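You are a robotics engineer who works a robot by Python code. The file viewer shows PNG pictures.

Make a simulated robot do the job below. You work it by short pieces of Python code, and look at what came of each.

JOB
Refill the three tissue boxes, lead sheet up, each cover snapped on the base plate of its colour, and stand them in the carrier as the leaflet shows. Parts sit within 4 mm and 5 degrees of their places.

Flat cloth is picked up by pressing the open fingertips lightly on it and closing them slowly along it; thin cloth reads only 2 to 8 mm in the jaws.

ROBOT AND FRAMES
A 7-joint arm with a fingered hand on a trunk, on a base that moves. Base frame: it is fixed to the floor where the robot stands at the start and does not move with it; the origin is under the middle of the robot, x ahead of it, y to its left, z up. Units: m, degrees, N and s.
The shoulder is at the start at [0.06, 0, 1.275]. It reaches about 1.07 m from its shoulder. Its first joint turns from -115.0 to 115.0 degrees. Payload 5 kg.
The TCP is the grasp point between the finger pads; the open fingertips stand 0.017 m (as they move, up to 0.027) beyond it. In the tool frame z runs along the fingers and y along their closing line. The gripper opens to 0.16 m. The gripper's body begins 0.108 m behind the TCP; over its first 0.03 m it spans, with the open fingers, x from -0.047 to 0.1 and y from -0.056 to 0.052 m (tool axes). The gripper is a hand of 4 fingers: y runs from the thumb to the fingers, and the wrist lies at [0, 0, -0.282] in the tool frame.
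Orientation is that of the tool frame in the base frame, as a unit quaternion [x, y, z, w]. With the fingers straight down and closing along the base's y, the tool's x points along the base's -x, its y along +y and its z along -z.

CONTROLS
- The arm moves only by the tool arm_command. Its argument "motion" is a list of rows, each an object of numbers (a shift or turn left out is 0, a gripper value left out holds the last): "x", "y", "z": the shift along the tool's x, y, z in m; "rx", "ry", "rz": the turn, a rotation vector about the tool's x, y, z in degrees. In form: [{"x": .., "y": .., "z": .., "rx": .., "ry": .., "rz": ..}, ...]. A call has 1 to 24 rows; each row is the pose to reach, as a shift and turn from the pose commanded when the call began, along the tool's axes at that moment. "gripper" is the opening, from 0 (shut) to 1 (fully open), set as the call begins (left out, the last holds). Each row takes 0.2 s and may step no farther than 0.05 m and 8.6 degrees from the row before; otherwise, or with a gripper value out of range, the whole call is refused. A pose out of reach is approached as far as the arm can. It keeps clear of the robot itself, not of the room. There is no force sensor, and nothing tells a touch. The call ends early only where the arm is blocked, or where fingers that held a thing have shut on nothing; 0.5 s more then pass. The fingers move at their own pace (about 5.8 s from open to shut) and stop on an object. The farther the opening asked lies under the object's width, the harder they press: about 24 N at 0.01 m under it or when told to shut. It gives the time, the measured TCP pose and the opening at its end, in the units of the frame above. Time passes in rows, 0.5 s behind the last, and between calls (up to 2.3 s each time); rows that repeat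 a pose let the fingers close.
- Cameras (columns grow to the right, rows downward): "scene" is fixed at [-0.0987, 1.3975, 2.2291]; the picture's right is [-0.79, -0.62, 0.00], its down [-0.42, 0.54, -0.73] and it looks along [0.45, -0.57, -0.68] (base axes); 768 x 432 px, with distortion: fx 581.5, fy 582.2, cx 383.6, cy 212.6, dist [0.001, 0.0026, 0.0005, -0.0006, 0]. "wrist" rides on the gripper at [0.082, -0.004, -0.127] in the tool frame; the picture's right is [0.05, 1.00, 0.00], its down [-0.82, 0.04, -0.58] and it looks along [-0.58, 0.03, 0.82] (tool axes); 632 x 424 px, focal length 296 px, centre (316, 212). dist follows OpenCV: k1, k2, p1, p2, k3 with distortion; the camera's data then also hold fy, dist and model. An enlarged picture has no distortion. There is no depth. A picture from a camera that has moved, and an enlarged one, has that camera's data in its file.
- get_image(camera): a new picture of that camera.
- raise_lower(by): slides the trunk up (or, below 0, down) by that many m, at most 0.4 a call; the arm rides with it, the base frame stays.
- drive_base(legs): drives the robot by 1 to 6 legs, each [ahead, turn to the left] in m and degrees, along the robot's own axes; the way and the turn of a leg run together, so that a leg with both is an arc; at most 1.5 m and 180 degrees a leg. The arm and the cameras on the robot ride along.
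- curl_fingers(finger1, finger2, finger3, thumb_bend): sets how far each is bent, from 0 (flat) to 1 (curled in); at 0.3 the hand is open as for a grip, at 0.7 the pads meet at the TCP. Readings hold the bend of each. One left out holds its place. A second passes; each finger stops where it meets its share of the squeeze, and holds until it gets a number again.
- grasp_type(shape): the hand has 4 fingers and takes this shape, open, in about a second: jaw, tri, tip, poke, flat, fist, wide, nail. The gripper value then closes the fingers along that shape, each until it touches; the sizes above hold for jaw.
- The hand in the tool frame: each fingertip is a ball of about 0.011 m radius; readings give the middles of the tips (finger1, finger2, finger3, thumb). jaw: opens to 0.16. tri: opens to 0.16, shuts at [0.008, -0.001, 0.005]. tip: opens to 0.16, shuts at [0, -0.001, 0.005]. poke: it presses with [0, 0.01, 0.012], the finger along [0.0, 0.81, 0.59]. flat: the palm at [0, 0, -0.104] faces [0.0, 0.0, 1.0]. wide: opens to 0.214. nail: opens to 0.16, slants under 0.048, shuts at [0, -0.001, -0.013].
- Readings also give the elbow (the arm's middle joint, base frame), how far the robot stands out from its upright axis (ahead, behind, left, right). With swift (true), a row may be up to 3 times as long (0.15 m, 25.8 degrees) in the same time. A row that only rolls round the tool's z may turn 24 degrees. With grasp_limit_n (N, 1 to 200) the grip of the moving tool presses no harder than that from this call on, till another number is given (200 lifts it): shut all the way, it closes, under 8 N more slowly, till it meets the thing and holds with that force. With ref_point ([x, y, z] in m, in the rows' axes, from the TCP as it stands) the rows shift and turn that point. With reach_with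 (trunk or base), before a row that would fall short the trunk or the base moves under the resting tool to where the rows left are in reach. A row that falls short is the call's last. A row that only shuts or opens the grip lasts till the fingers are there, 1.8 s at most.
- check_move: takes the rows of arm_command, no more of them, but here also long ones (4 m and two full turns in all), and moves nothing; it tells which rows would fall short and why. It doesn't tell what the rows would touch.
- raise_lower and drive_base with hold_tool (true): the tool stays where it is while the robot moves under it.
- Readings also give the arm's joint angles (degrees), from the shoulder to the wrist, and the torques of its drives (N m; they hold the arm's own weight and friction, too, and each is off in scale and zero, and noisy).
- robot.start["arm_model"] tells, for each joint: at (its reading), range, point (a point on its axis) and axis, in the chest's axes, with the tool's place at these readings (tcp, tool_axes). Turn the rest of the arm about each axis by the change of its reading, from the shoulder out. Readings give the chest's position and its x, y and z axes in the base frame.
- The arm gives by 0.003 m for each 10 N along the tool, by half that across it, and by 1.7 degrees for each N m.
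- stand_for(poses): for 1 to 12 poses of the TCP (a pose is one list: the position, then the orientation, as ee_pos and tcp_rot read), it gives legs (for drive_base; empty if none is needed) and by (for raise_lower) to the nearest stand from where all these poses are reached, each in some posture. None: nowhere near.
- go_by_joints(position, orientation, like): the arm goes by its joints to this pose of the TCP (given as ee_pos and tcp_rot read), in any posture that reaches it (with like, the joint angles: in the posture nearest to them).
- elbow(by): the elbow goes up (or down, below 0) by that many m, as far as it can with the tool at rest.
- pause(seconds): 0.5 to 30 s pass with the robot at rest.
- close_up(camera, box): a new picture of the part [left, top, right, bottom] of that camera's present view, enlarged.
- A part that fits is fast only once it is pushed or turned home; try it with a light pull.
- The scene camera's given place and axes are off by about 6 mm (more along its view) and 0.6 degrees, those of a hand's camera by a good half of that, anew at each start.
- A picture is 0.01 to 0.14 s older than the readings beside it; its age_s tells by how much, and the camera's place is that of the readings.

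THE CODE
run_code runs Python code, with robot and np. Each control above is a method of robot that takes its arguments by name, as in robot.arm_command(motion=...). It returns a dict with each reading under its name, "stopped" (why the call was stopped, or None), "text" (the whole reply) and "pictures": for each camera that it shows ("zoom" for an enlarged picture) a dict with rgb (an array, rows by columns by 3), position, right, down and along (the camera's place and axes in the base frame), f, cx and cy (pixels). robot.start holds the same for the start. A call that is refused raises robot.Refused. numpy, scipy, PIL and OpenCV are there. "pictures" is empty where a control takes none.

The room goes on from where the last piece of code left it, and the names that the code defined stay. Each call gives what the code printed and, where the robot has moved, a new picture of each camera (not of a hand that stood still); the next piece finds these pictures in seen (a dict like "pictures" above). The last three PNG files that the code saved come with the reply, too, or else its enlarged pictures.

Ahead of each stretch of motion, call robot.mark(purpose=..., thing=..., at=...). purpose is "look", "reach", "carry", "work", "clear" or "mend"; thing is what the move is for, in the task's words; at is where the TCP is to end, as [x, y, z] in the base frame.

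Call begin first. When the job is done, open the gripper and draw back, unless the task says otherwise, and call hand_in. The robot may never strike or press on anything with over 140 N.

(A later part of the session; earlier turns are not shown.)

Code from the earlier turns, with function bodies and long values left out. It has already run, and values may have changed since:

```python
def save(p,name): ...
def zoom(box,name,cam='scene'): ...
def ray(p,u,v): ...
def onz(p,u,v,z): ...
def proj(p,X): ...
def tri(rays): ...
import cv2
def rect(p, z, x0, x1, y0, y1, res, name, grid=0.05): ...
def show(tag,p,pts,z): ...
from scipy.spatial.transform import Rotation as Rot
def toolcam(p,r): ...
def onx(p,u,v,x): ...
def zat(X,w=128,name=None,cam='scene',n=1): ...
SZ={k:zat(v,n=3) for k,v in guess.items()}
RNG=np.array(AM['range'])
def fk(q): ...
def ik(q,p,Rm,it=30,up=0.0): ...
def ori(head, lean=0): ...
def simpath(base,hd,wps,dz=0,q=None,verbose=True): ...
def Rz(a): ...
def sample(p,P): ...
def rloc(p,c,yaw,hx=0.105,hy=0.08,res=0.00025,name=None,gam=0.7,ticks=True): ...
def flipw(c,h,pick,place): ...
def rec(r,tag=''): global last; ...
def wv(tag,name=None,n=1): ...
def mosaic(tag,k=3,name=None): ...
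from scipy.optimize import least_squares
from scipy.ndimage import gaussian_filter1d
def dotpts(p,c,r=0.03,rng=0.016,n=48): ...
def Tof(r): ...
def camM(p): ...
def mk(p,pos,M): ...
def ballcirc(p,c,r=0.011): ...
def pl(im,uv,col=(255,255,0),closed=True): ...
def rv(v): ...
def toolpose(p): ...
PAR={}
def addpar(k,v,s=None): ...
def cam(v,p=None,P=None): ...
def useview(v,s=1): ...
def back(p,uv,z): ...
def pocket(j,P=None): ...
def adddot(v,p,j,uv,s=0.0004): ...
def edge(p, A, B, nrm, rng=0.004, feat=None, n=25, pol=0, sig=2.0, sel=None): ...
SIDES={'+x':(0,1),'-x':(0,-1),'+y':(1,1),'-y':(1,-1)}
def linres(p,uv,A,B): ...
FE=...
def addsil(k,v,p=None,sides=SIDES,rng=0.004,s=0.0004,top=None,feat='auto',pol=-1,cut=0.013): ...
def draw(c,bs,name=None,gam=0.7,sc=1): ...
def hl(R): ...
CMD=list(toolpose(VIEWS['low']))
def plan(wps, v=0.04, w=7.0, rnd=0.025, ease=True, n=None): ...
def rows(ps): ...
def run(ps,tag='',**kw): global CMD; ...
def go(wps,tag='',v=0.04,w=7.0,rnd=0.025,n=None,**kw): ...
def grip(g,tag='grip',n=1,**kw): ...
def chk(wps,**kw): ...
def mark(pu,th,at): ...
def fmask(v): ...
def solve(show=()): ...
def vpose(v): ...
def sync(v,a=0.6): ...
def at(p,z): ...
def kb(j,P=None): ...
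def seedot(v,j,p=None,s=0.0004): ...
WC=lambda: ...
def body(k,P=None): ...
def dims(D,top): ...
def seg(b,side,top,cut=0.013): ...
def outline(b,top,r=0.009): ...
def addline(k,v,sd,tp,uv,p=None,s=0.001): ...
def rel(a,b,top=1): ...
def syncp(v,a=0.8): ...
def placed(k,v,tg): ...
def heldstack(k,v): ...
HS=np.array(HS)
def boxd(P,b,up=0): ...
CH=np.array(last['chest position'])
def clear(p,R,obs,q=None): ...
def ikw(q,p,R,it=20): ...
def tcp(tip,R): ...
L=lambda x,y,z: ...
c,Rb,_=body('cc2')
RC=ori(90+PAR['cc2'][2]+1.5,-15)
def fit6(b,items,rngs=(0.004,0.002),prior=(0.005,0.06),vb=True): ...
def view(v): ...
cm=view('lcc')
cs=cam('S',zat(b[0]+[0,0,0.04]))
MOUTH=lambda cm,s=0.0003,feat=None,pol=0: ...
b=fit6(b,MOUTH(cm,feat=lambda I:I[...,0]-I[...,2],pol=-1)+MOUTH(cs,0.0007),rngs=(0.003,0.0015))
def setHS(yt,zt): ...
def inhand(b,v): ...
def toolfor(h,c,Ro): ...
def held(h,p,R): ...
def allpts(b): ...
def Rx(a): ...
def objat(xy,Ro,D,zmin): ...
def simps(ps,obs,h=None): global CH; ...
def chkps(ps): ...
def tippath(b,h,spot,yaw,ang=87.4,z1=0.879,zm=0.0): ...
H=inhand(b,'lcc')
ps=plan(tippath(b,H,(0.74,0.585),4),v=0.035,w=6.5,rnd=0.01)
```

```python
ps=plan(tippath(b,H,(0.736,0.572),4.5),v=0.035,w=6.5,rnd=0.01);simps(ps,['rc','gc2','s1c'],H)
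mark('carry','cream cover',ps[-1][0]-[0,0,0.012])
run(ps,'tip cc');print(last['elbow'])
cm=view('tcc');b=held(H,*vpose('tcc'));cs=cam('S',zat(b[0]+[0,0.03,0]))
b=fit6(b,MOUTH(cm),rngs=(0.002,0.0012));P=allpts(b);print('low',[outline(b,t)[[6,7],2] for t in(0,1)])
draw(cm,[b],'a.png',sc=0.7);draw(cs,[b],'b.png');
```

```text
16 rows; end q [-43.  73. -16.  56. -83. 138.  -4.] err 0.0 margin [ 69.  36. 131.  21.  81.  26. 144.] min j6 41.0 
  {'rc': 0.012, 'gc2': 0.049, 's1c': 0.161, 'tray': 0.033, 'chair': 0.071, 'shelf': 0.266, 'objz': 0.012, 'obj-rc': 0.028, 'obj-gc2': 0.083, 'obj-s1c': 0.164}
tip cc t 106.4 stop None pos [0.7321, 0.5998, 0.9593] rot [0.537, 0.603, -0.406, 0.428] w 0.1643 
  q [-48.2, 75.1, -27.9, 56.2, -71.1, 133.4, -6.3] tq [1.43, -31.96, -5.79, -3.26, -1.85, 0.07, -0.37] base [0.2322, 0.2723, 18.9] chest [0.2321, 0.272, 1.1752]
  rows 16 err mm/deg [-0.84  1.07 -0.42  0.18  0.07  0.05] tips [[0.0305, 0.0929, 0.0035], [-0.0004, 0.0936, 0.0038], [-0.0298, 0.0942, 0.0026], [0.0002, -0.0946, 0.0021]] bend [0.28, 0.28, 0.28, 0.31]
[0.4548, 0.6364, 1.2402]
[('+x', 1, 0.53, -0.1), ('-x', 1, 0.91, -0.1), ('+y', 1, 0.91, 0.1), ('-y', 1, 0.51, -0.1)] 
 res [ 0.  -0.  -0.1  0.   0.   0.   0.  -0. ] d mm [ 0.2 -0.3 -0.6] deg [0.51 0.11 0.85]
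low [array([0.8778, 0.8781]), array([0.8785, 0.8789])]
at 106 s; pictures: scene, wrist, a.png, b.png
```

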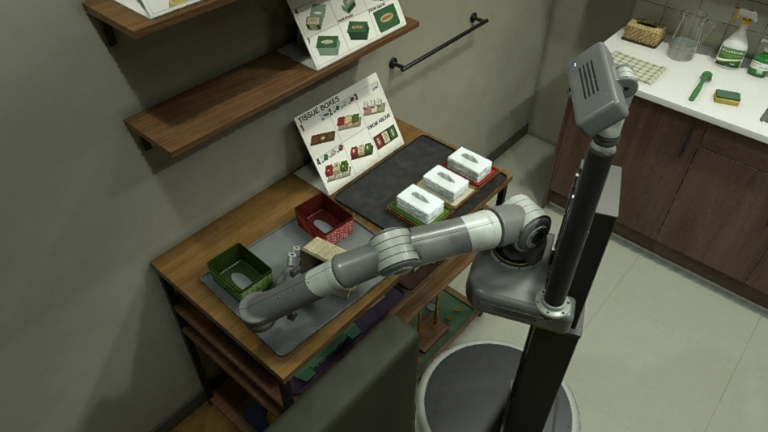

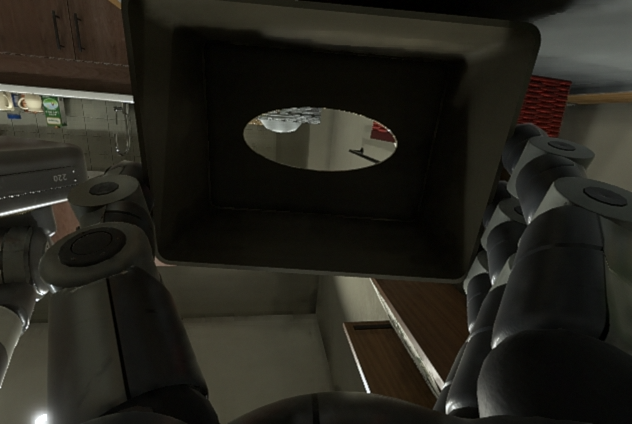

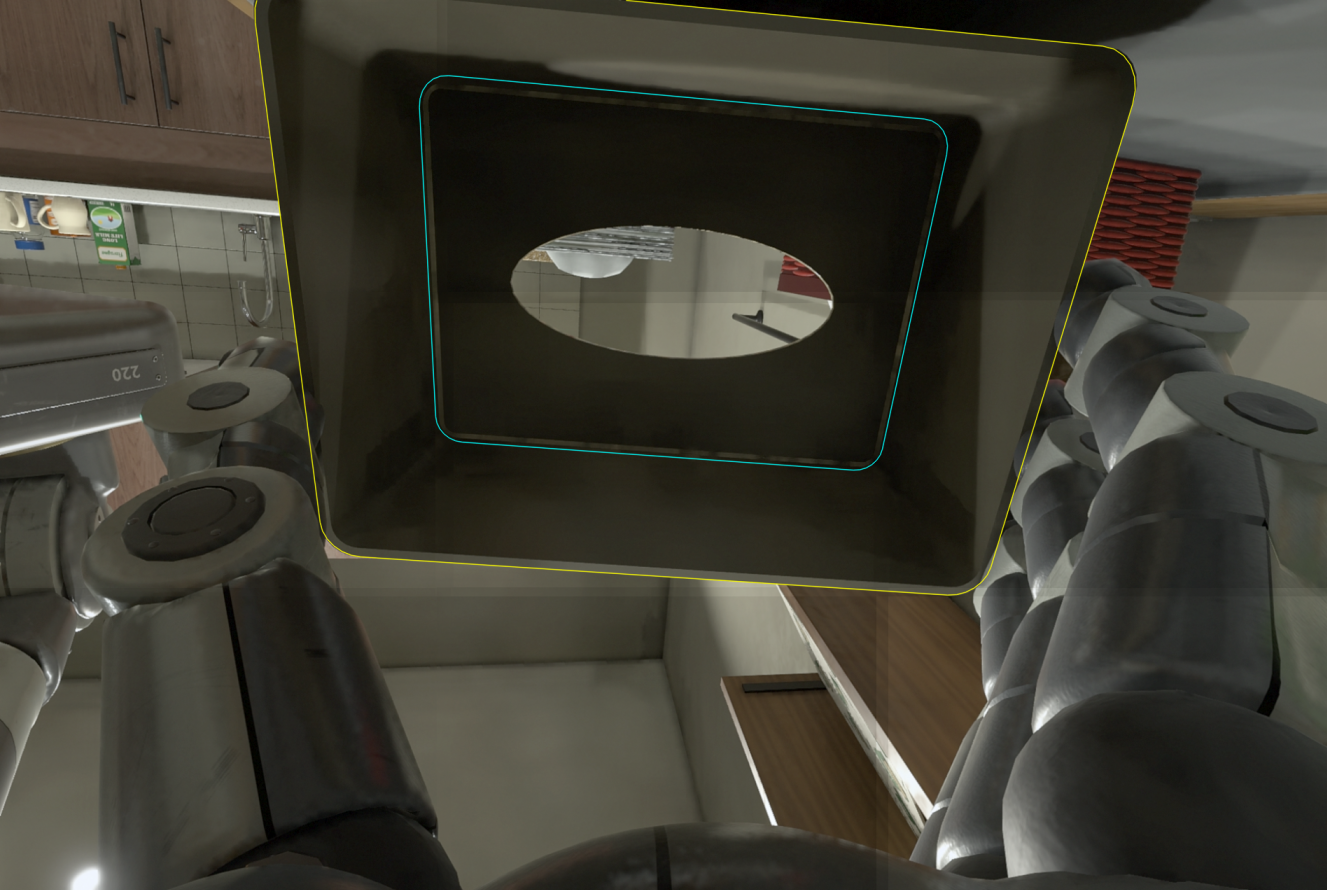

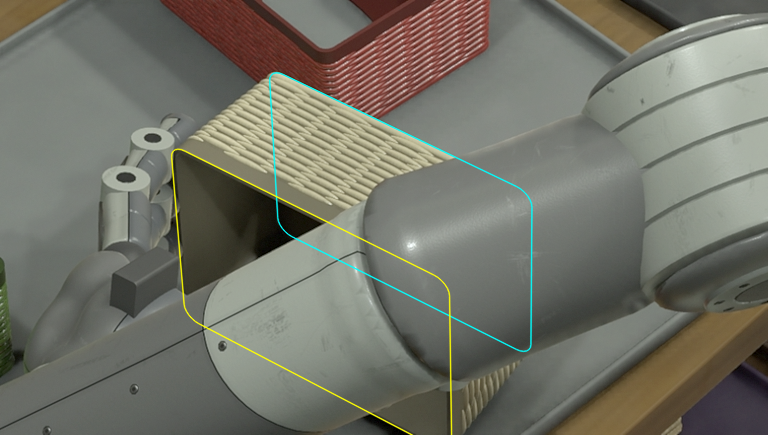

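```python
go([(CMD[0]+[0,0,-0.0118],CMD[1])],'side cc',v=0.006)
mark('clear','cream cover',CMD[0]+[0,0.03,0.02])
grip(0.184/0.214,'open')
cm=view('scc');b=(b[0]-[0,0,0.0113],b[1],b[2]);cs=cam('S',zat(b[0]+[0,0.03,0]))
b=fit6(b,MOUTH(cm),rngs=(0.002,0.0012));print('low',[outline(b,t)[[6,7],2] for t in(0,1)])
draw(cm,[b],'a.png',sc=0.6);draw(cs,[b],'b.png')
def swing(b,lean=-77.5,depth=-0.012,so=0.006):
    c,R,D=b;C=c+R@[0,0,D[2]/2];yaw=np.degrees(np.arctan2(R[1,0],R[0,0]));h=90+yaw;e=Rz(h)[:,0];w=[]
    for l,a,rad in[(66,62,0.07),(42,40,0.085),(0,0,0.085),(-40,-38,0.087),(-66,-66,0.078)]:
        Rt=ori(h,l);w.append((tcp(C+rad*(e*np.sin(np.radians(a))+np.array([0,0,np.cos(np.radians(a))])),Rt),Rt))
    Rt=ori(h,lean);w.append((tcp(c+R@[0,-so,depth],Rt),Rt));return w
setHS(0.102,0.0);ps=plan(swing(b),v=0.04,w=7.5,rnd=0.02);simps(ps,['rc','gc2','s1c']);chkps(ps)
```

```text
side cc t 107.7 stop None pos [0.7319, 0.5989, 0.9467] rot [0.537, 0.603, -0.406, 0.428] w 0.1642 
  q [-47.9, 76.2, -27.5, 55.5, -70.6, 133.0, -5.4] tq [1.0, -32.95, -5.99, -2.72, -1.75, 0.13, -0.34] base [0.2322, 0.2724, 18.9] chest [0.2321, 0.2722, 1.1752]
  rows 4 err mm/deg [-1.04  0.17 -1.22  0.18  0.07  0.05] tips [[0.0305, 0.0929, 0.0035], [-0.0004, 0.0936, 0.0038], [-0.0306, 0.0948, 0.0025], [0.0002, -0.0946, 0.0021]] bend [0.28, 0.28, 0.27, 0.31]
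open t 109.1 stop None pos [0.7315, 0.5989, 0.947] rot [0.536, 0.603, -0.406, 0.429] w 0.1823 
  q [-47.9, 76.2, -27.5, 55.6, -70.7, 133.0, -5.4] tq [0.86, -31.68, -6.55, -3.48, -1.73, 0.11, -0.32] base [0.2322, 0.2724, 18.9] chest [0.2321, 0.2721, 1.1752]
  rows 1 err mm/deg [-1.44  0.17 -0.92  0.07  0.05  0.16] tips [[0.0309, 0.1016, -0.001], [-0.0005, 0.1034, -0.0009], [-0.0296, 0.1029, -0.0008], [0.0006, -0.1051, -0.0041]] bend [0.21, 0.21, 0.21, 0.12]
[('+x', 1, 0.58, 0.1), ('-x', 1, 0.26, 0.2), ('+y', 1, 0.66, -0.1), ('-y', 1, 0.68, -0.2)] 
 res [-0.8  0.3  0.2  0.2 -0.3 -0.1  0.3  0.3] d mm [ 0.3  0.7 -2. ] deg [-0.19 -0.25 -0.23]
low [array([0.8647, 0.8645]), array([0.8652, 0.8649])]
22 rows; end q [ 41.  58.  19. 110.  43.  79. -93.] err 0.0 margin [ 65.  41. 122.  29.  92.  30.  79.] min j6 47.0 
  {'rc': -0.007, 'gc2': 0.03, 's1c': 0.024, 'tray': 0.022, 'chair': 0.05, 'shelf': 0.229}
every row is in reach
at 109 s; pictures: scene, wrist, a.png, b.png
```

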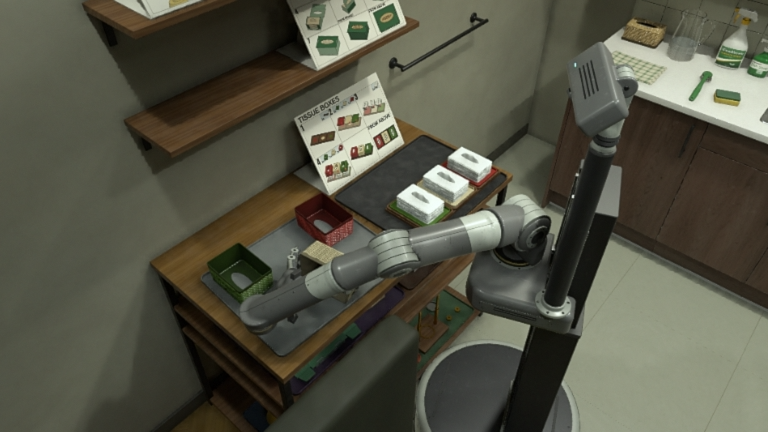

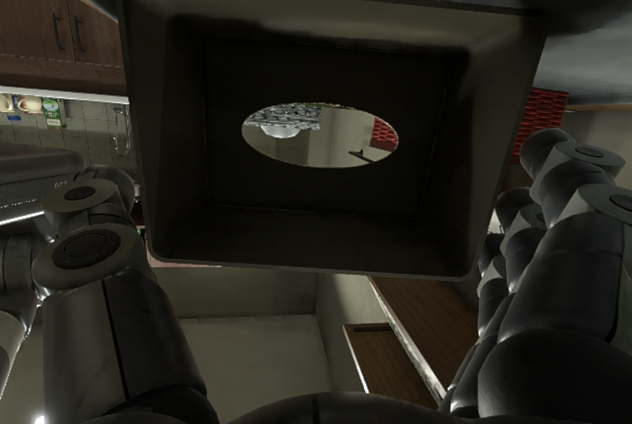

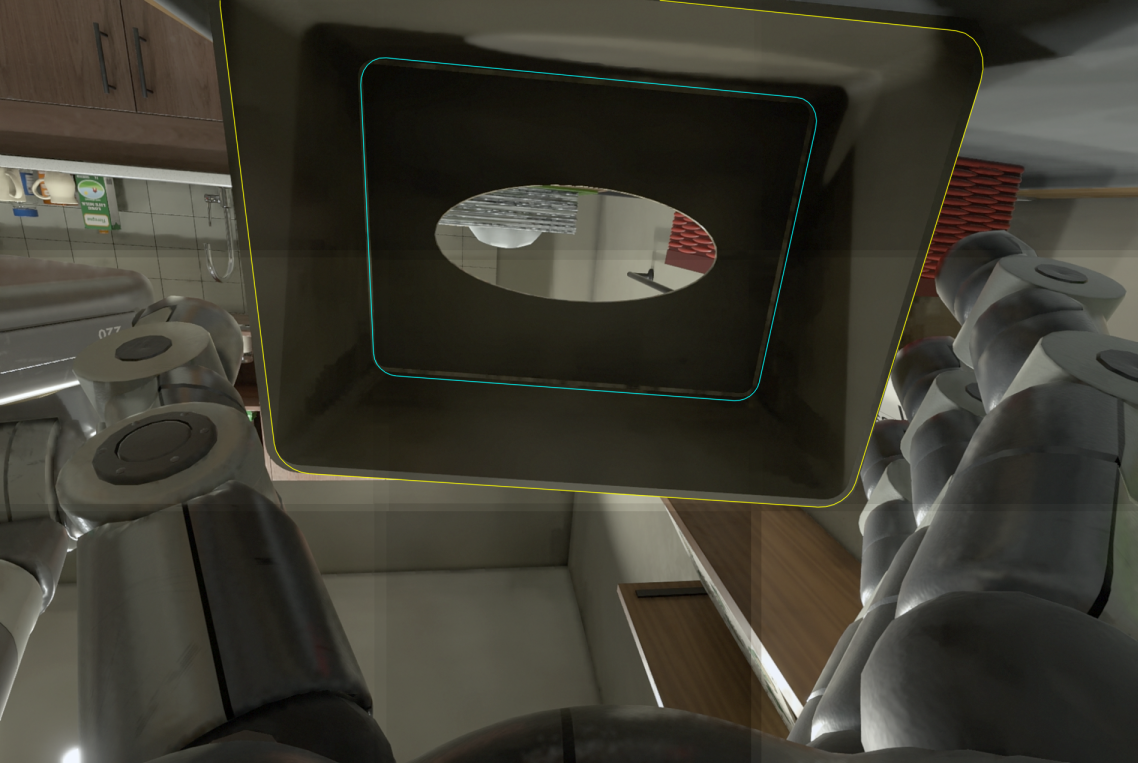

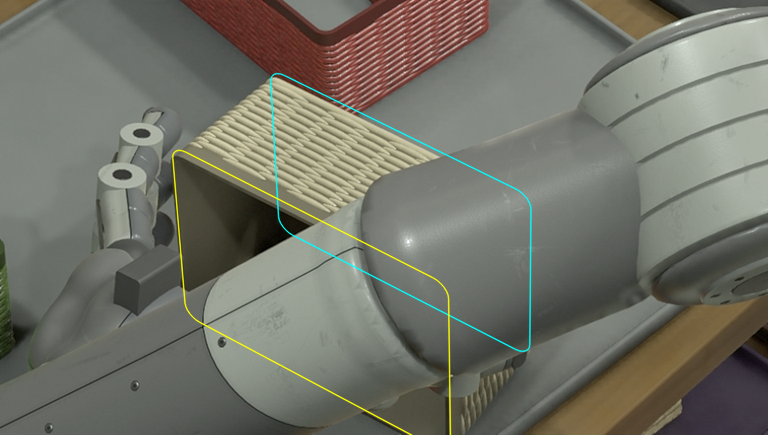

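```python
def swing(b,lean=-77.5,depth=0.012,so=0.006,rads=(0.06,0.075,0.07,0.06,0.045),dx=0.0):
    c,R,D=b;C=c+R@[dx,0,D[2]/2];yaw=np.degrees(np.arctan2(R[1,0],R[0,0]));h=90+yaw;e=Rz(h)[:,0];w=[]
    for (l,a),rad in zip([(62,52),(40,35),(0,0),(-38,-32),(-64,-55)],rads):
        Rt=ori(h,l);w.append((tcp(C+rad*(e*np.sin(np.radians(a))+np.array([0,0,np.cos(np.radians(a))])),Rt),Rt))
    Rt=ori(h,lean);w.append((tcp(c+R@[dx,-so,depth],Rt),Rt));return w
def covd(ps,b):
    c,R,D=b;out=[]
    for p,Rt in ps:
        Q=(p+HS[:,:3]@Rt.T-c)@R;zc=np.clip(Q[:,2],0,D[2]);q=np.abs(Q-[0,0,D[2]/2])-np.c_[D[0]/2-D[3]*(1-zc/D[2]),D[1]/2-D[3]*(1-zc/D[2]),0*zc+D[2]/2]
        out.append((np.linalg.norm(np.maximum(q,0),axis=1)-HS[:,3]).min())
    return (np.array(out)*1000).round(0)
ps=plan(swing(b,lean=-76.5,dx=-0.001),v=0.04,w=7.5,rnd=0.02);simps(ps,['rc','gc2','s1c']);print(covd(ps,b));chkps(ps);print([clear(p,R,['rc'])['rc'] for p,R in ps[-7:]])
```

```text
22 rows; end q [ 40.  58.  22. 111.  46.  75. -92.] err 0.0 margin [ 66.  42. 118.  29.  93.  33.  80.] min j6 44.0 
  {'rc': 0.006, 'gc2': 0.035, 's1c': 0.049, 'tray': 0.023, 'chair': 0.058, 'shelf': 0.237}
[ 5.  7.  9. 10.  9.  7.  7.  8.  8.  8.  9. 10.  9.  9.  9.  7.  8.  9.  7.  5.  4.  4.]
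every row is in reach
[0.035, 0.026, 0.016, 0.008, 0.006, 0.008, 0.009]
at 109 s; pictures: scene, wrist
```

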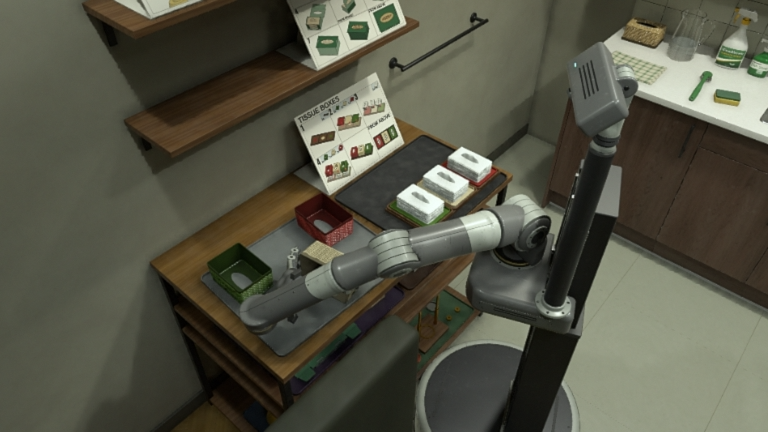

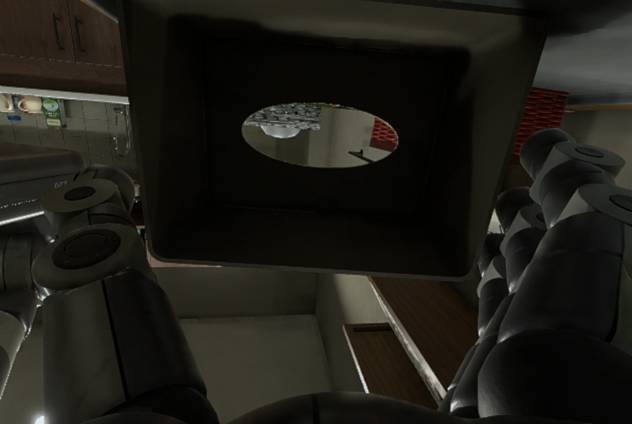

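```python
syncp('scc',0.6)
ps=plan(swing(b,lean=-76.5,dx=-0.001,rads=(0.062,0.08,0.075,0.063,0.045)),v=0.04,w=7.5,rnd=0.02,n=24)
mark('reach','cream cover',ps[-1][0])
run(ps,'swing cc')
cm=view('rcc');cs=cam('S',zat(b[0]+[0,0.02,0]))
TOP=lambda cm,s=0.0005,feat=None,pol=0:[(cm,sd,0,feat,pol,s) for sd in SIDES]
b0=b;b=fit6(b,TOP(cm)+MOUTH(cs,0.0007),rngs=(0.003,0.0015));t,R=vpose('rcc');print((t+np.array(last['fingertips'])@R.T-b[0])@b[1])
draw(cm,[b],'a.png',sc=0.7);draw(cs,[b,'rc'],'b.png',sc=1.3);
```

```text
syncp [-1.   0.6 -0.3]
swing cc t 114.3 stop None pos [0.7366, 0.5483, 0.9294] rot [0.53, 0.579, 0.417, -0.457] w 0.1818 
  q [45.2, 59.7, 27.7, 111.4, 43.4, 69.2, -87.5] tq [1.21, -22.83, 6.75, 0.82, 0.47, 1.35, -0.38] base [0.2322, 0.2723, 18.9] chest [0.2321, 0.272, 1.1752]
  rows 24 err mm/deg [-0.54  2.01  0.16 -0.02  0.09 -0.1 ] tips [[0.0309, 0.1016, -0.001], [-0.0003, 0.1022, -0.001], [-0.0296, 0.1029, -0.0008], [-0.0001, -0.1047, -0.0032]] bend [0.21, 0.21, 0.21, 0.13]
[('+x', 0, 0.31, -0.4), ('-x', 0, 1.16, 0.1), ('+y', 0, 0.42, -0.3), ('-y', 0, 0.65, -0.6), ('+x', 1, 0.34, -0.1), ('-x', 1, 0.26, 0.3), ('+y', 1, 0.45, -1.2), ('-y', 1, 0.7, -0.3)] 
 res [-0.6 -0.1  0.4  0.1  0.3  1.1 -1.1 -0.7 -0.5  0.7 -0.7  0.3 -1.7 -2.3  0.3  0.2] d mm [-1.   2.4 -2.8] deg [0.54 0.24 0.2 ]
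[[ 0.1014 -0.0392  0.0167]
 [ 0.102  -0.0094  0.0075]
 [ 0.1027  0.0187 -0.0009]
 [-0.1049 -0.0101  0.0066]]
at 114 s; pictures: scene, wrist, a.png, b.png
```

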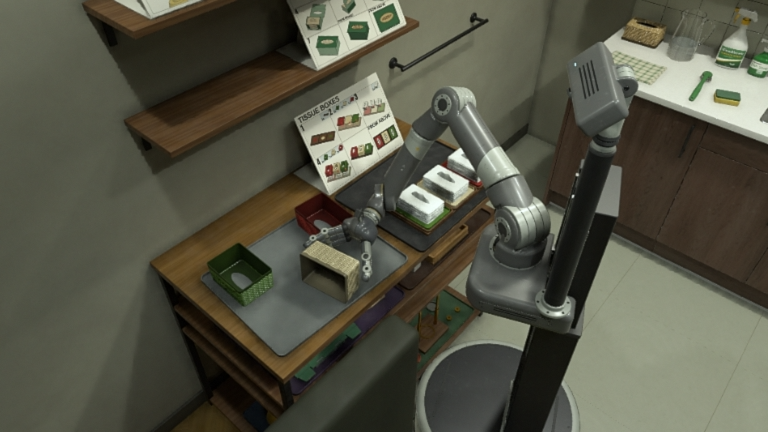

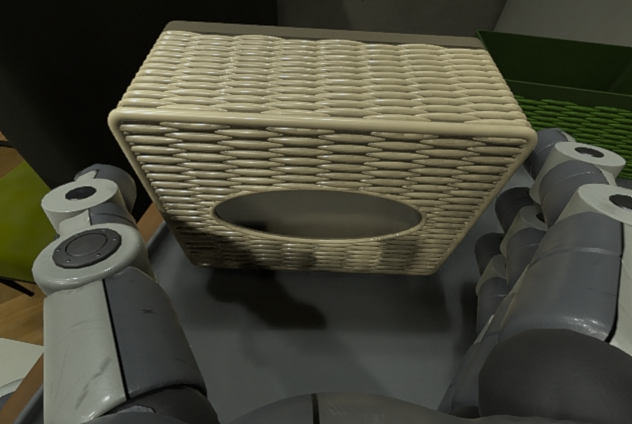

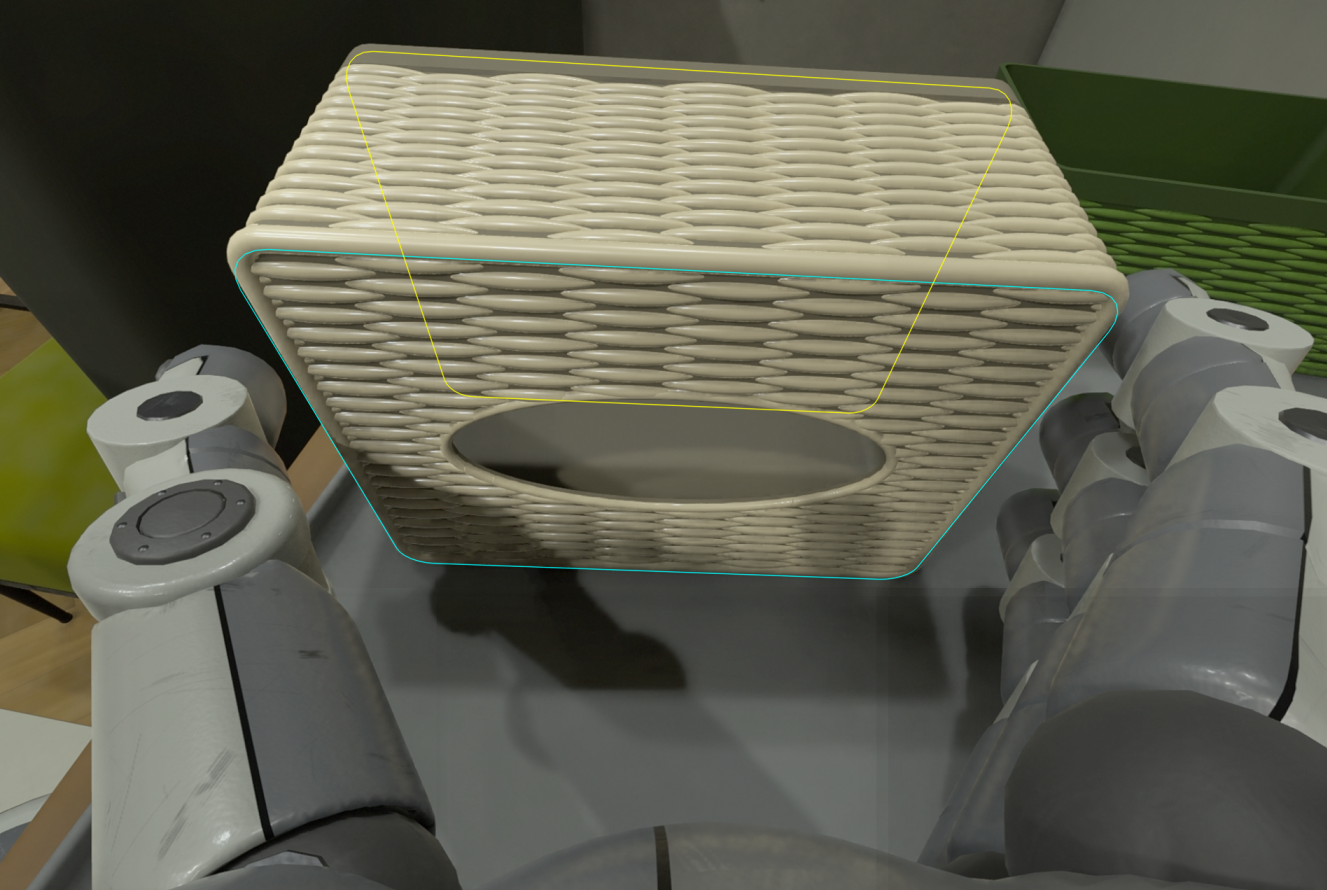

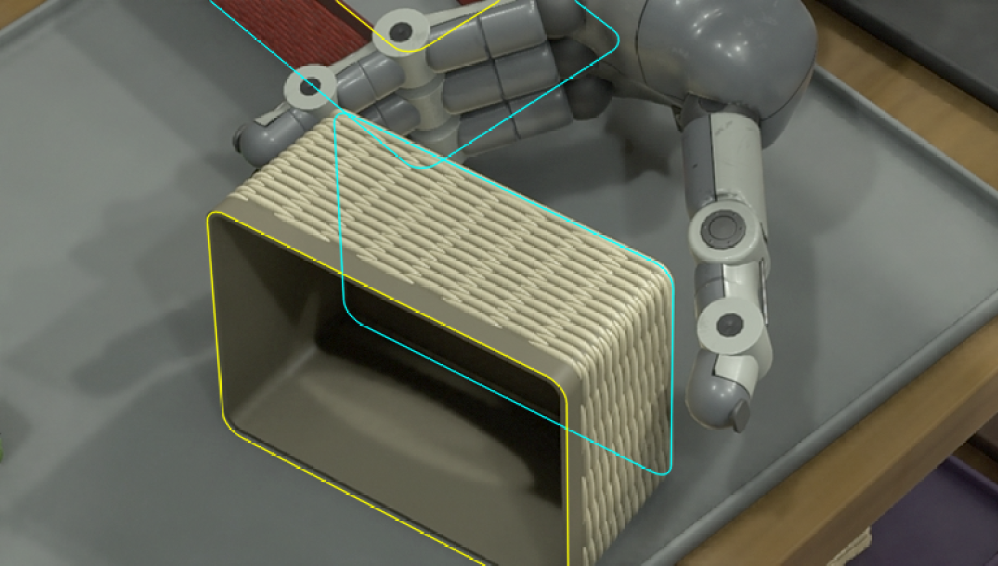

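```python
def WTOP(cm): return [(cm,'-y',1,None,0,0.0003)]+[(cm,sd,0,None,0,0.0008) for sd in('+x','-x','+y')]
b=fit6(b0,WTOP(cm)+[(cs,sd,1,None,0,0.0007) for sd in('+x','+y')],rngs=(0.002,0.001),prior=(0.001,0.01));t,R=vpose('rcc');print((t+np.array(last['fingertips'])@R.T-b[0])@b[1]);print('low',[outline(b,t)[[6,7],2] for t in(0,1)])
draw(cm,[b],'a.png',sc=0.8);draw(cs,[b],'b.png',sc=1.5);
```

```text
[('-y', 1, 1.23, -0.1), ('+x', 0, 0.24, -0.8), ('-x', 0, 1.2, -0.2), ('+y', 0, 0.42, -0.4), ('+x', 1, 0.35, 0.0), ('+y', 1, 0.62, -0.3)] 
 res [-0.2 -0.3 -0.7 -0.8  0.1  0.5  0.3  0.6 -0.2  0.1 -0.6 -0.6] d mm [-0.5  1.6 -0. ] deg [-0.15  0.04  0.23]
[[ 0.1011 -0.0363  0.0169]
 [ 0.1016 -0.0064  0.0081]
 [ 0.1022  0.0218 -0.    ]
 [-0.1053 -0.0075  0.0073]]
low [array([0.8646, 0.8645]), array([0.8649, 0.8648])]
at 114 s; pictures: a.png, b.png
```

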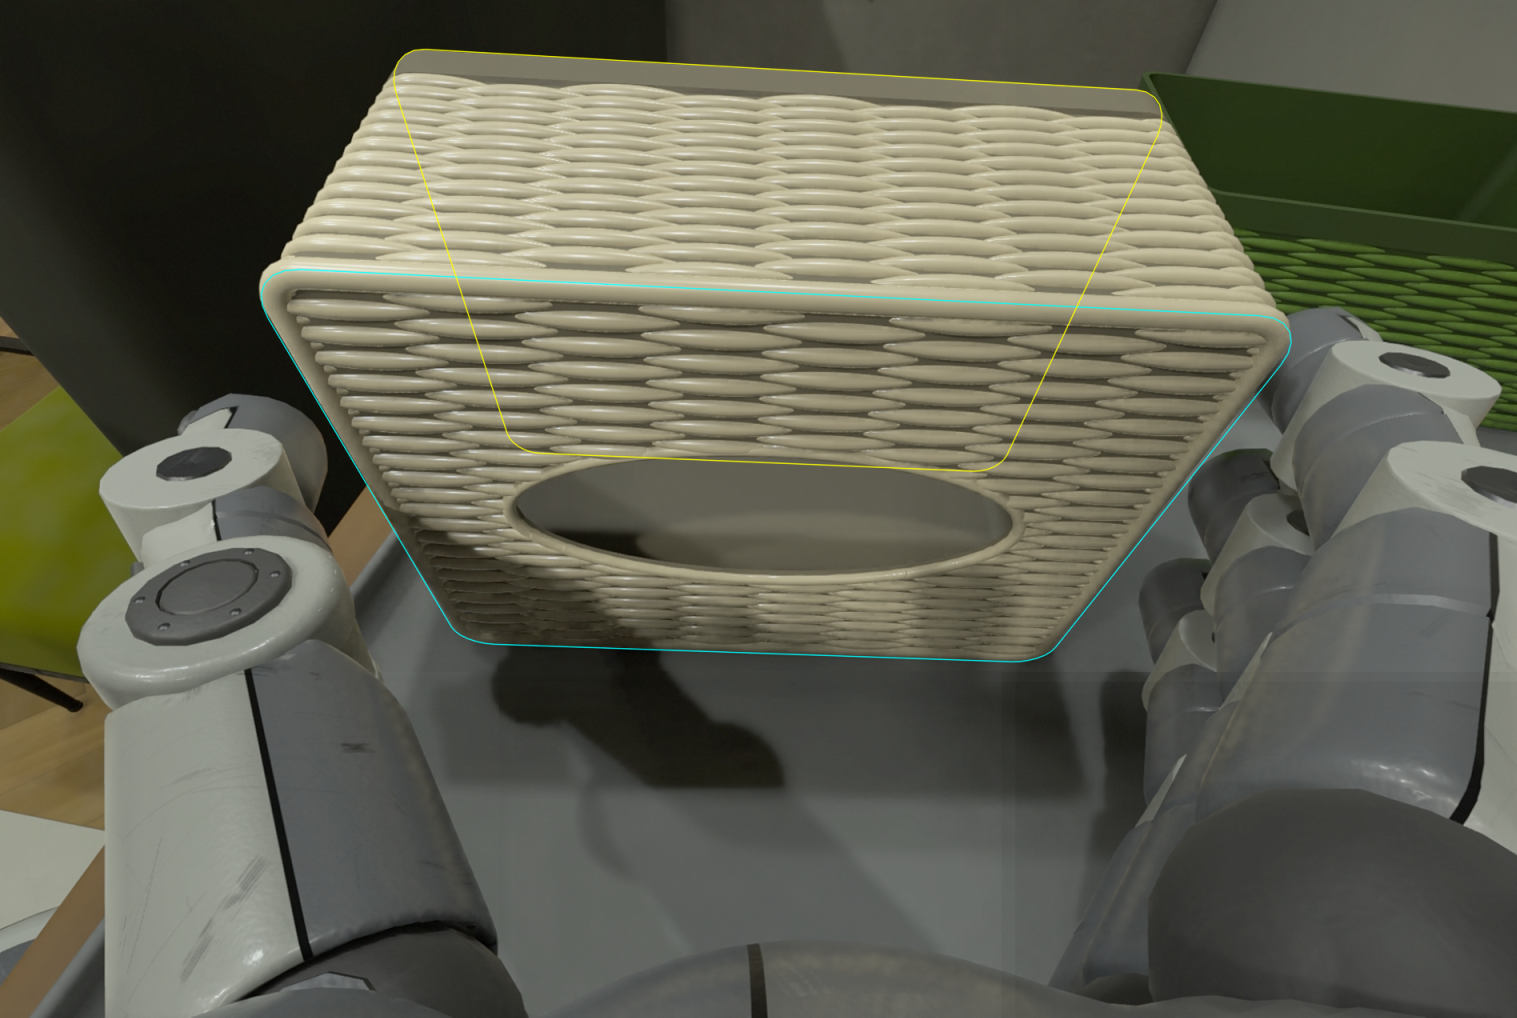

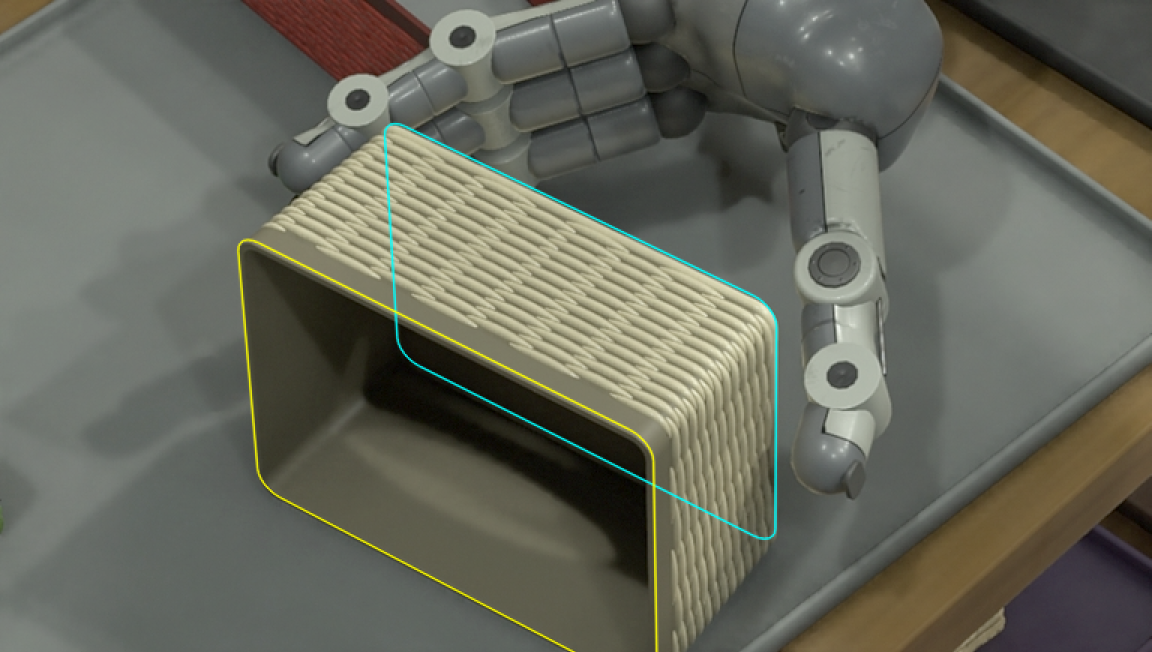

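```python
syncp('rcc',0.7)
go([(CMD[0]+b[1]@[0.001,0,0.002],CMD[1])],'grip cc',n=5,gripper=0.135/0.214,grasp_limit_n=24)
print(last['gripper_width'])
cm=view('gcc2');cs=cam('S',zat(b[0]+[0,0.02,0]))
b=fit6(b,WTOP(cm)+[(cs,sd,1,None,0,0.0007) for sd in('+x','+y')],rngs=(0.002,0.001),prior=(0.002,0.02));t,R=vpose('gcc2');print((t+np.array(last['fingertips'])@R.T-b[0])@b[1])
draw(cm,[b],'a.png',sc=0.6);draw(cs,[b],'b.png');
```

```text
syncp [-0.1  1.3 -0.1]
grip cc t 116.0 stop None pos [0.736, 0.5488, 0.9289] rot [0.53, 0.579, 0.417, -0.459] w 0.1542 
  q [45.0, 59.8, 27.7, 111.1, 43.3, 69.3, -87.2] tq [0.98, -22.39, 6.32, 0.44, 0.65, 1.24, -0.58] base [0.2322, 0.2723, 18.9] chest [0.2321, 0.2717, 1.1752]
  rows 5 err mm/deg [-1.89 -0.51 -0.38  0.1   0.22 -0.01] tips [[0.0297, 0.088, 0.0062], [-0.0004, 0.0874, 0.0069], [-0.0298, 0.0862, 0.0047], [0.0004, -0.0955, 0.0034]] bend [0.32, 0.32, 0.33, 0.3]
0.1542
[('-y', 1, 1.18, 0.0), ('-x', 0, 0.7, 0.1), ('+y', 0, 0.23, -0.8), ('+x', 1, 0.35, 0.0), ('+y', 1, 0.58, 0.3)] 
 res [-0.  -0.2 -0.6 -0.1  0.5  0.7 -0.6  0.2  0.4 -0.6] d mm [-1.9  2.2 -0.2] deg [ 0.02  0.17 -0.53]
[[ 0.0883 -0.0333  0.0232]
 [ 0.0876 -0.0043  0.0154]
 [ 0.0864  0.0233  0.005 ]
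 [-0.0953 -0.0065  0.0113]]
at 116 s; pictures: scene, wrist, a.png, b.png
```

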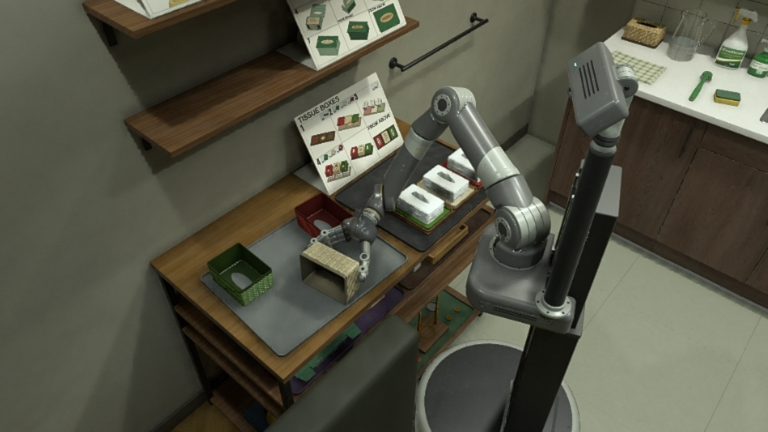

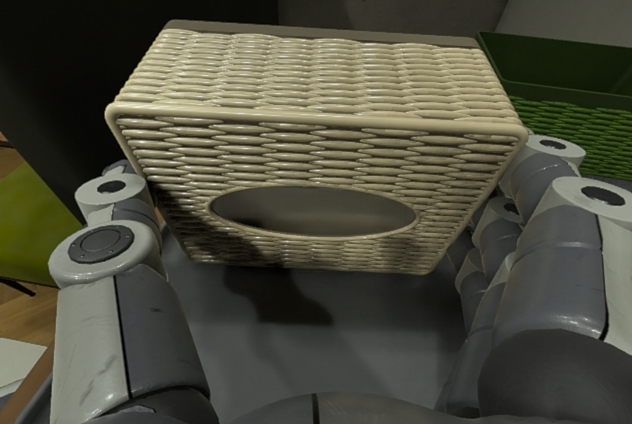

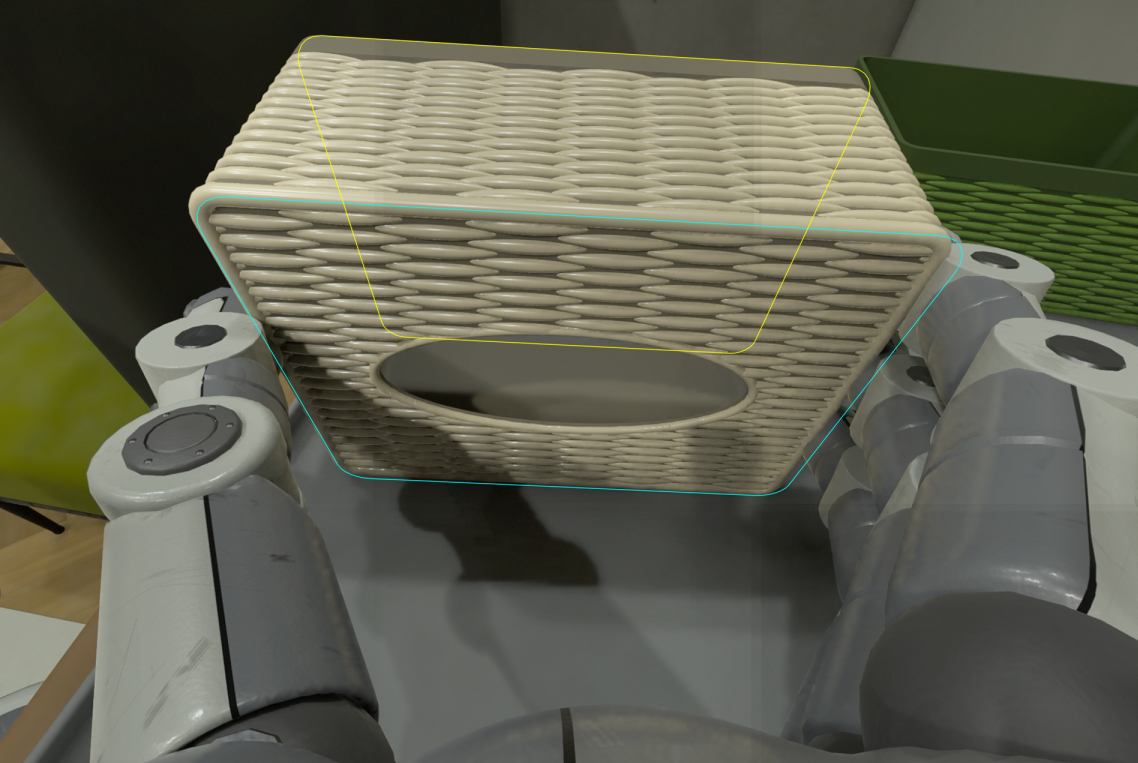

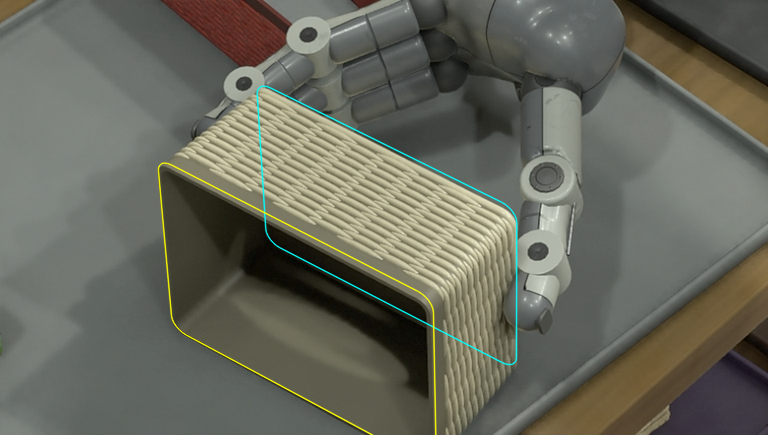

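```python
def ring(D,top,r=0.009,step=0.006):
    E=dims(D,top);pts=[];nr=[];a=np.linspace(0,np.pi/2,7)
    cs_=[(1,1),(-1,1),(-1,-1),(1,-1)]
    for i,(sx,sy) in enumerate(cs_):
        c=np.array([sx*(E[0]/2-r),sy*(E[1]/2-r)]);n=np.c_[np.cos(a+i*np.pi/2),np.sin(a+i*np.pi/2)];pts+=list(c+r*n);nr+=list(n)
        c2=np.array(cs_[(i+1)%4])*(E/2-r);m=int(np.linalg.norm(c2-c)/step)
        for s in np.arange(1,m)/m: pts.append(c+s*(c2-c)+r*n[-1]);nr.append(n[-1])
    pts=np.array(pts);nr=np.array(nr);return np.c_[pts,0*pts[:,0]+D[2]*top],np.c_[nr,0*nr[:,0]]
def silpts(b,cm,top):
    c,R,D=b;P,N=ring(D,top);V=(cm['position']-c)@R-P;V/=np.linalg.norm(V,axis=1)[:,None]
    wall=(V*(N-[0,0,D[3]/D[2] if len(D)>3 else 0])).sum(1);face=V[:,2]*(1 if top else -1)
    k=(wall*face<0)&(np.abs(wall)>0.03);return P[k],N[k]
def contour(b,items,rngs=(0.004,0.002,0.001),prior=(0.004,0.05),vb=True):
    # items: (cam, local points, local normals, feat, polarity, sigma)
    c0,R0,D=b;x=np.zeros(6);B=lambda x:(c0+x[:3],rv(x[3:])@R0,D);pr=np.r_[np.ones(3)*prior[0],np.ones(3)*prior[1]]
    for rg in rngs:
        ob=[];c,R,_=B(x)
        for cm,P,N,feat,pol,s in items:
            X=c+P@R.T;uv=proj(cm,X);T=proj(cm,X+np.cross([0,0,1],N)@R.T*1e-4)-uv;T/=np.linalg.norm(T,axis=1)[:,None];n=np.c_[T[:,1],-T[:,0]]
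            n*=np.sign(((proj(cm,X+N@R.T*1e-4)-uv)*n).sum(1))[:,None]
            sc=cm['f']/((X-cm['position'])@cm['along']);ss=np.linspace(-rg,rg,int(2*rg/0.00005)+1);I=0;img=cm['rgb'].astype(np.float32)
            for tt in(-2,-1,0,1,2):
                U=(uv[:,None]+n[:,None]*(sc[:,None]*ss)[...,None]+T[:,None]*tt*1.2-0.5).astype(np.float32);I=I+cv2.remap(img,U[...,0],U[...,1],cv2.INTER_CUBIC,borderMode=cv2.BORDER_REPLICATE)/5
            I=np.sqrt(np.clip(I,0,255)+4);sg=max(2.5,0.8/sc.mean()/0.00005)
            g=np.linalg.norm(gaussian_filter1d(I,sg,axis=1,order=1,mode='nearest'),axis=-1)
            if feat is not None: g=g*np.maximum(pol*gaussian_filter1d(feat(I),sg*1.5,axis=1,order=1,mode='nearest'),0)
            i=g.argmax(1);h,w=img.shape[:2];gm=g.max(1);ok=(i>1)&(i<len(ss)-2)&(uv[:,0]>3)&(uv[:,0]<w-3)&(uv[:,1]>3)&(uv[:,1]<h-3)&(gm>0.1*np.median(gm))
            ob.append((cm,P[ok],(uv+n*(sc*ss[i])[:,None])[ok],n[ok],sc[ok],s))
        def F(x):
            c,R,_=B(x);return np.concatenate([((proj(cm,c+P@R.T)-e)*n).sum(1)/sc/s for cm,P,e,n,sc,s in ob]+[2*x/pr])
        f=least_squares(F,x,loss='cauchy',x_scale=pr);x=f.x
    if vb:
        k=np.cumsum([0]+[len(o[1]) for o in ob]);print('fit',[(len(o[1]),round(float(np.median(f.fun[a:e]))*o[5]*1000,2),round(float(np.median(np.abs(f.fun[a:e])))*o[5]*1000,2)) for o,a,e in zip(ob,k,k[1:])],'d mm',(x[:3]*1000).round(1),'deg',np.degrees(x[3:]).round(2))
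    return B(x)
FE['c2']=lambda I:I[...,0]-I[...,2]
def covfit(b,cm,col,cs=None,**kw):
    it=[(cm,*silpts(b,cm,0),FE[col],-1,0.0004),(cm,*silpts(b,cm,1),None,0,0.0002)]
    if cs is not None: it.append((cs,*silpts(b,cs,1),None,0,0.0008))
    return contour(b,it,**kw)
b=covfit(b,cm,'c2',cs);print('low',[outline(b,t)[[6,7],2] for t in(0,1)])
draw(cm,[b],'a.png',sc=0.7)
H=inhand(b,'gcc2');syncp('gcc2',0.6);setHS(0.092,0.005)
def placepath(b,h,k,zh=0.965):
    D=b[2];tgt=PAR[k];R1=Rz(tgt[2])@Rx(-180);m0=(b[0]+b[1]@[0,0,D[2]/2])[:2];d=Rot.from_matrix(R1@b[1].T).as_rotvec();w=[]
    for s,a,z in[(0,0,0.905),(0.04,0.22,0.955),(0.25,0.55,0.985),(0.6,0.9,0.995),(0.97,1,0.995),(1,1,0.98),(1,1,zh)]:
        Ro=rv(d*a)@b[1];w.append(toolfor(h,objat(m0+(tgt[:2]-m0)*s,Ro,D,z),Ro))
    return w
ps=plan(placepath(b,H,'cp6'),v=0.04,w=7,rnd=0.015,n=24);simps(ps,['rc','gc2','s1c'],H);print(ps[-1][0],hl(ps[-1][1]));chkps(ps)
print(max(np.linalg.norm(a[0]-b_[0]) for a,b_ in zip(ps,ps[1:])),max(np.degrees(Rot.from_matrix(a[1]@b_[1].T).magnitude()) for a,b_ in zip(ps,ps[1:])))
c_=cam('S',SZ['s1c']);sc_,sR,_=body('s1c');o,d=ray(c_,353,166);n=sR[:,1];print('lead sheet top',o+d*((sc_-o)@n)/(d@n))
```

```text
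fit [(68, -0.06, 0.14), (29, 0.03, 0.03), (43, -0.37, 0.61)] d mm [-2.2  1.2  0.2] deg [-0.61 -0.12 -0.36]
low [array([0.8644, 0.8646]), array([0.864 , 0.8641])]
syncp [-1.7 -0.7 -0.1]
24 rows; end q [ 33.  17. -14. 114. -29.  51. -27.] err 0.0 margin [ 70.  26. 122.  28. 117.  89.  83.] min j6 51.0 
  {'rc': 0.01, 'gc2': 0.116, 's1c': 0.059, 'tray': 0.039, 'chair': 0.27, 'shelf': 0.224, 'objz': 0.014, 'obj-rc': 0.048, 'obj-gc2': 0.08, 'obj-s1c': 0.035}
[0.7034 0.0047 1.0319] (np.float64(86.434287542962), np.float64(15.729649275568002))
every row is in reach
0.0340579116122041 5.969276808653938
lead sheet top [0.7168 0.1445 0.953 ]
at 116 s; pictures: scene, wrist, a.png
```

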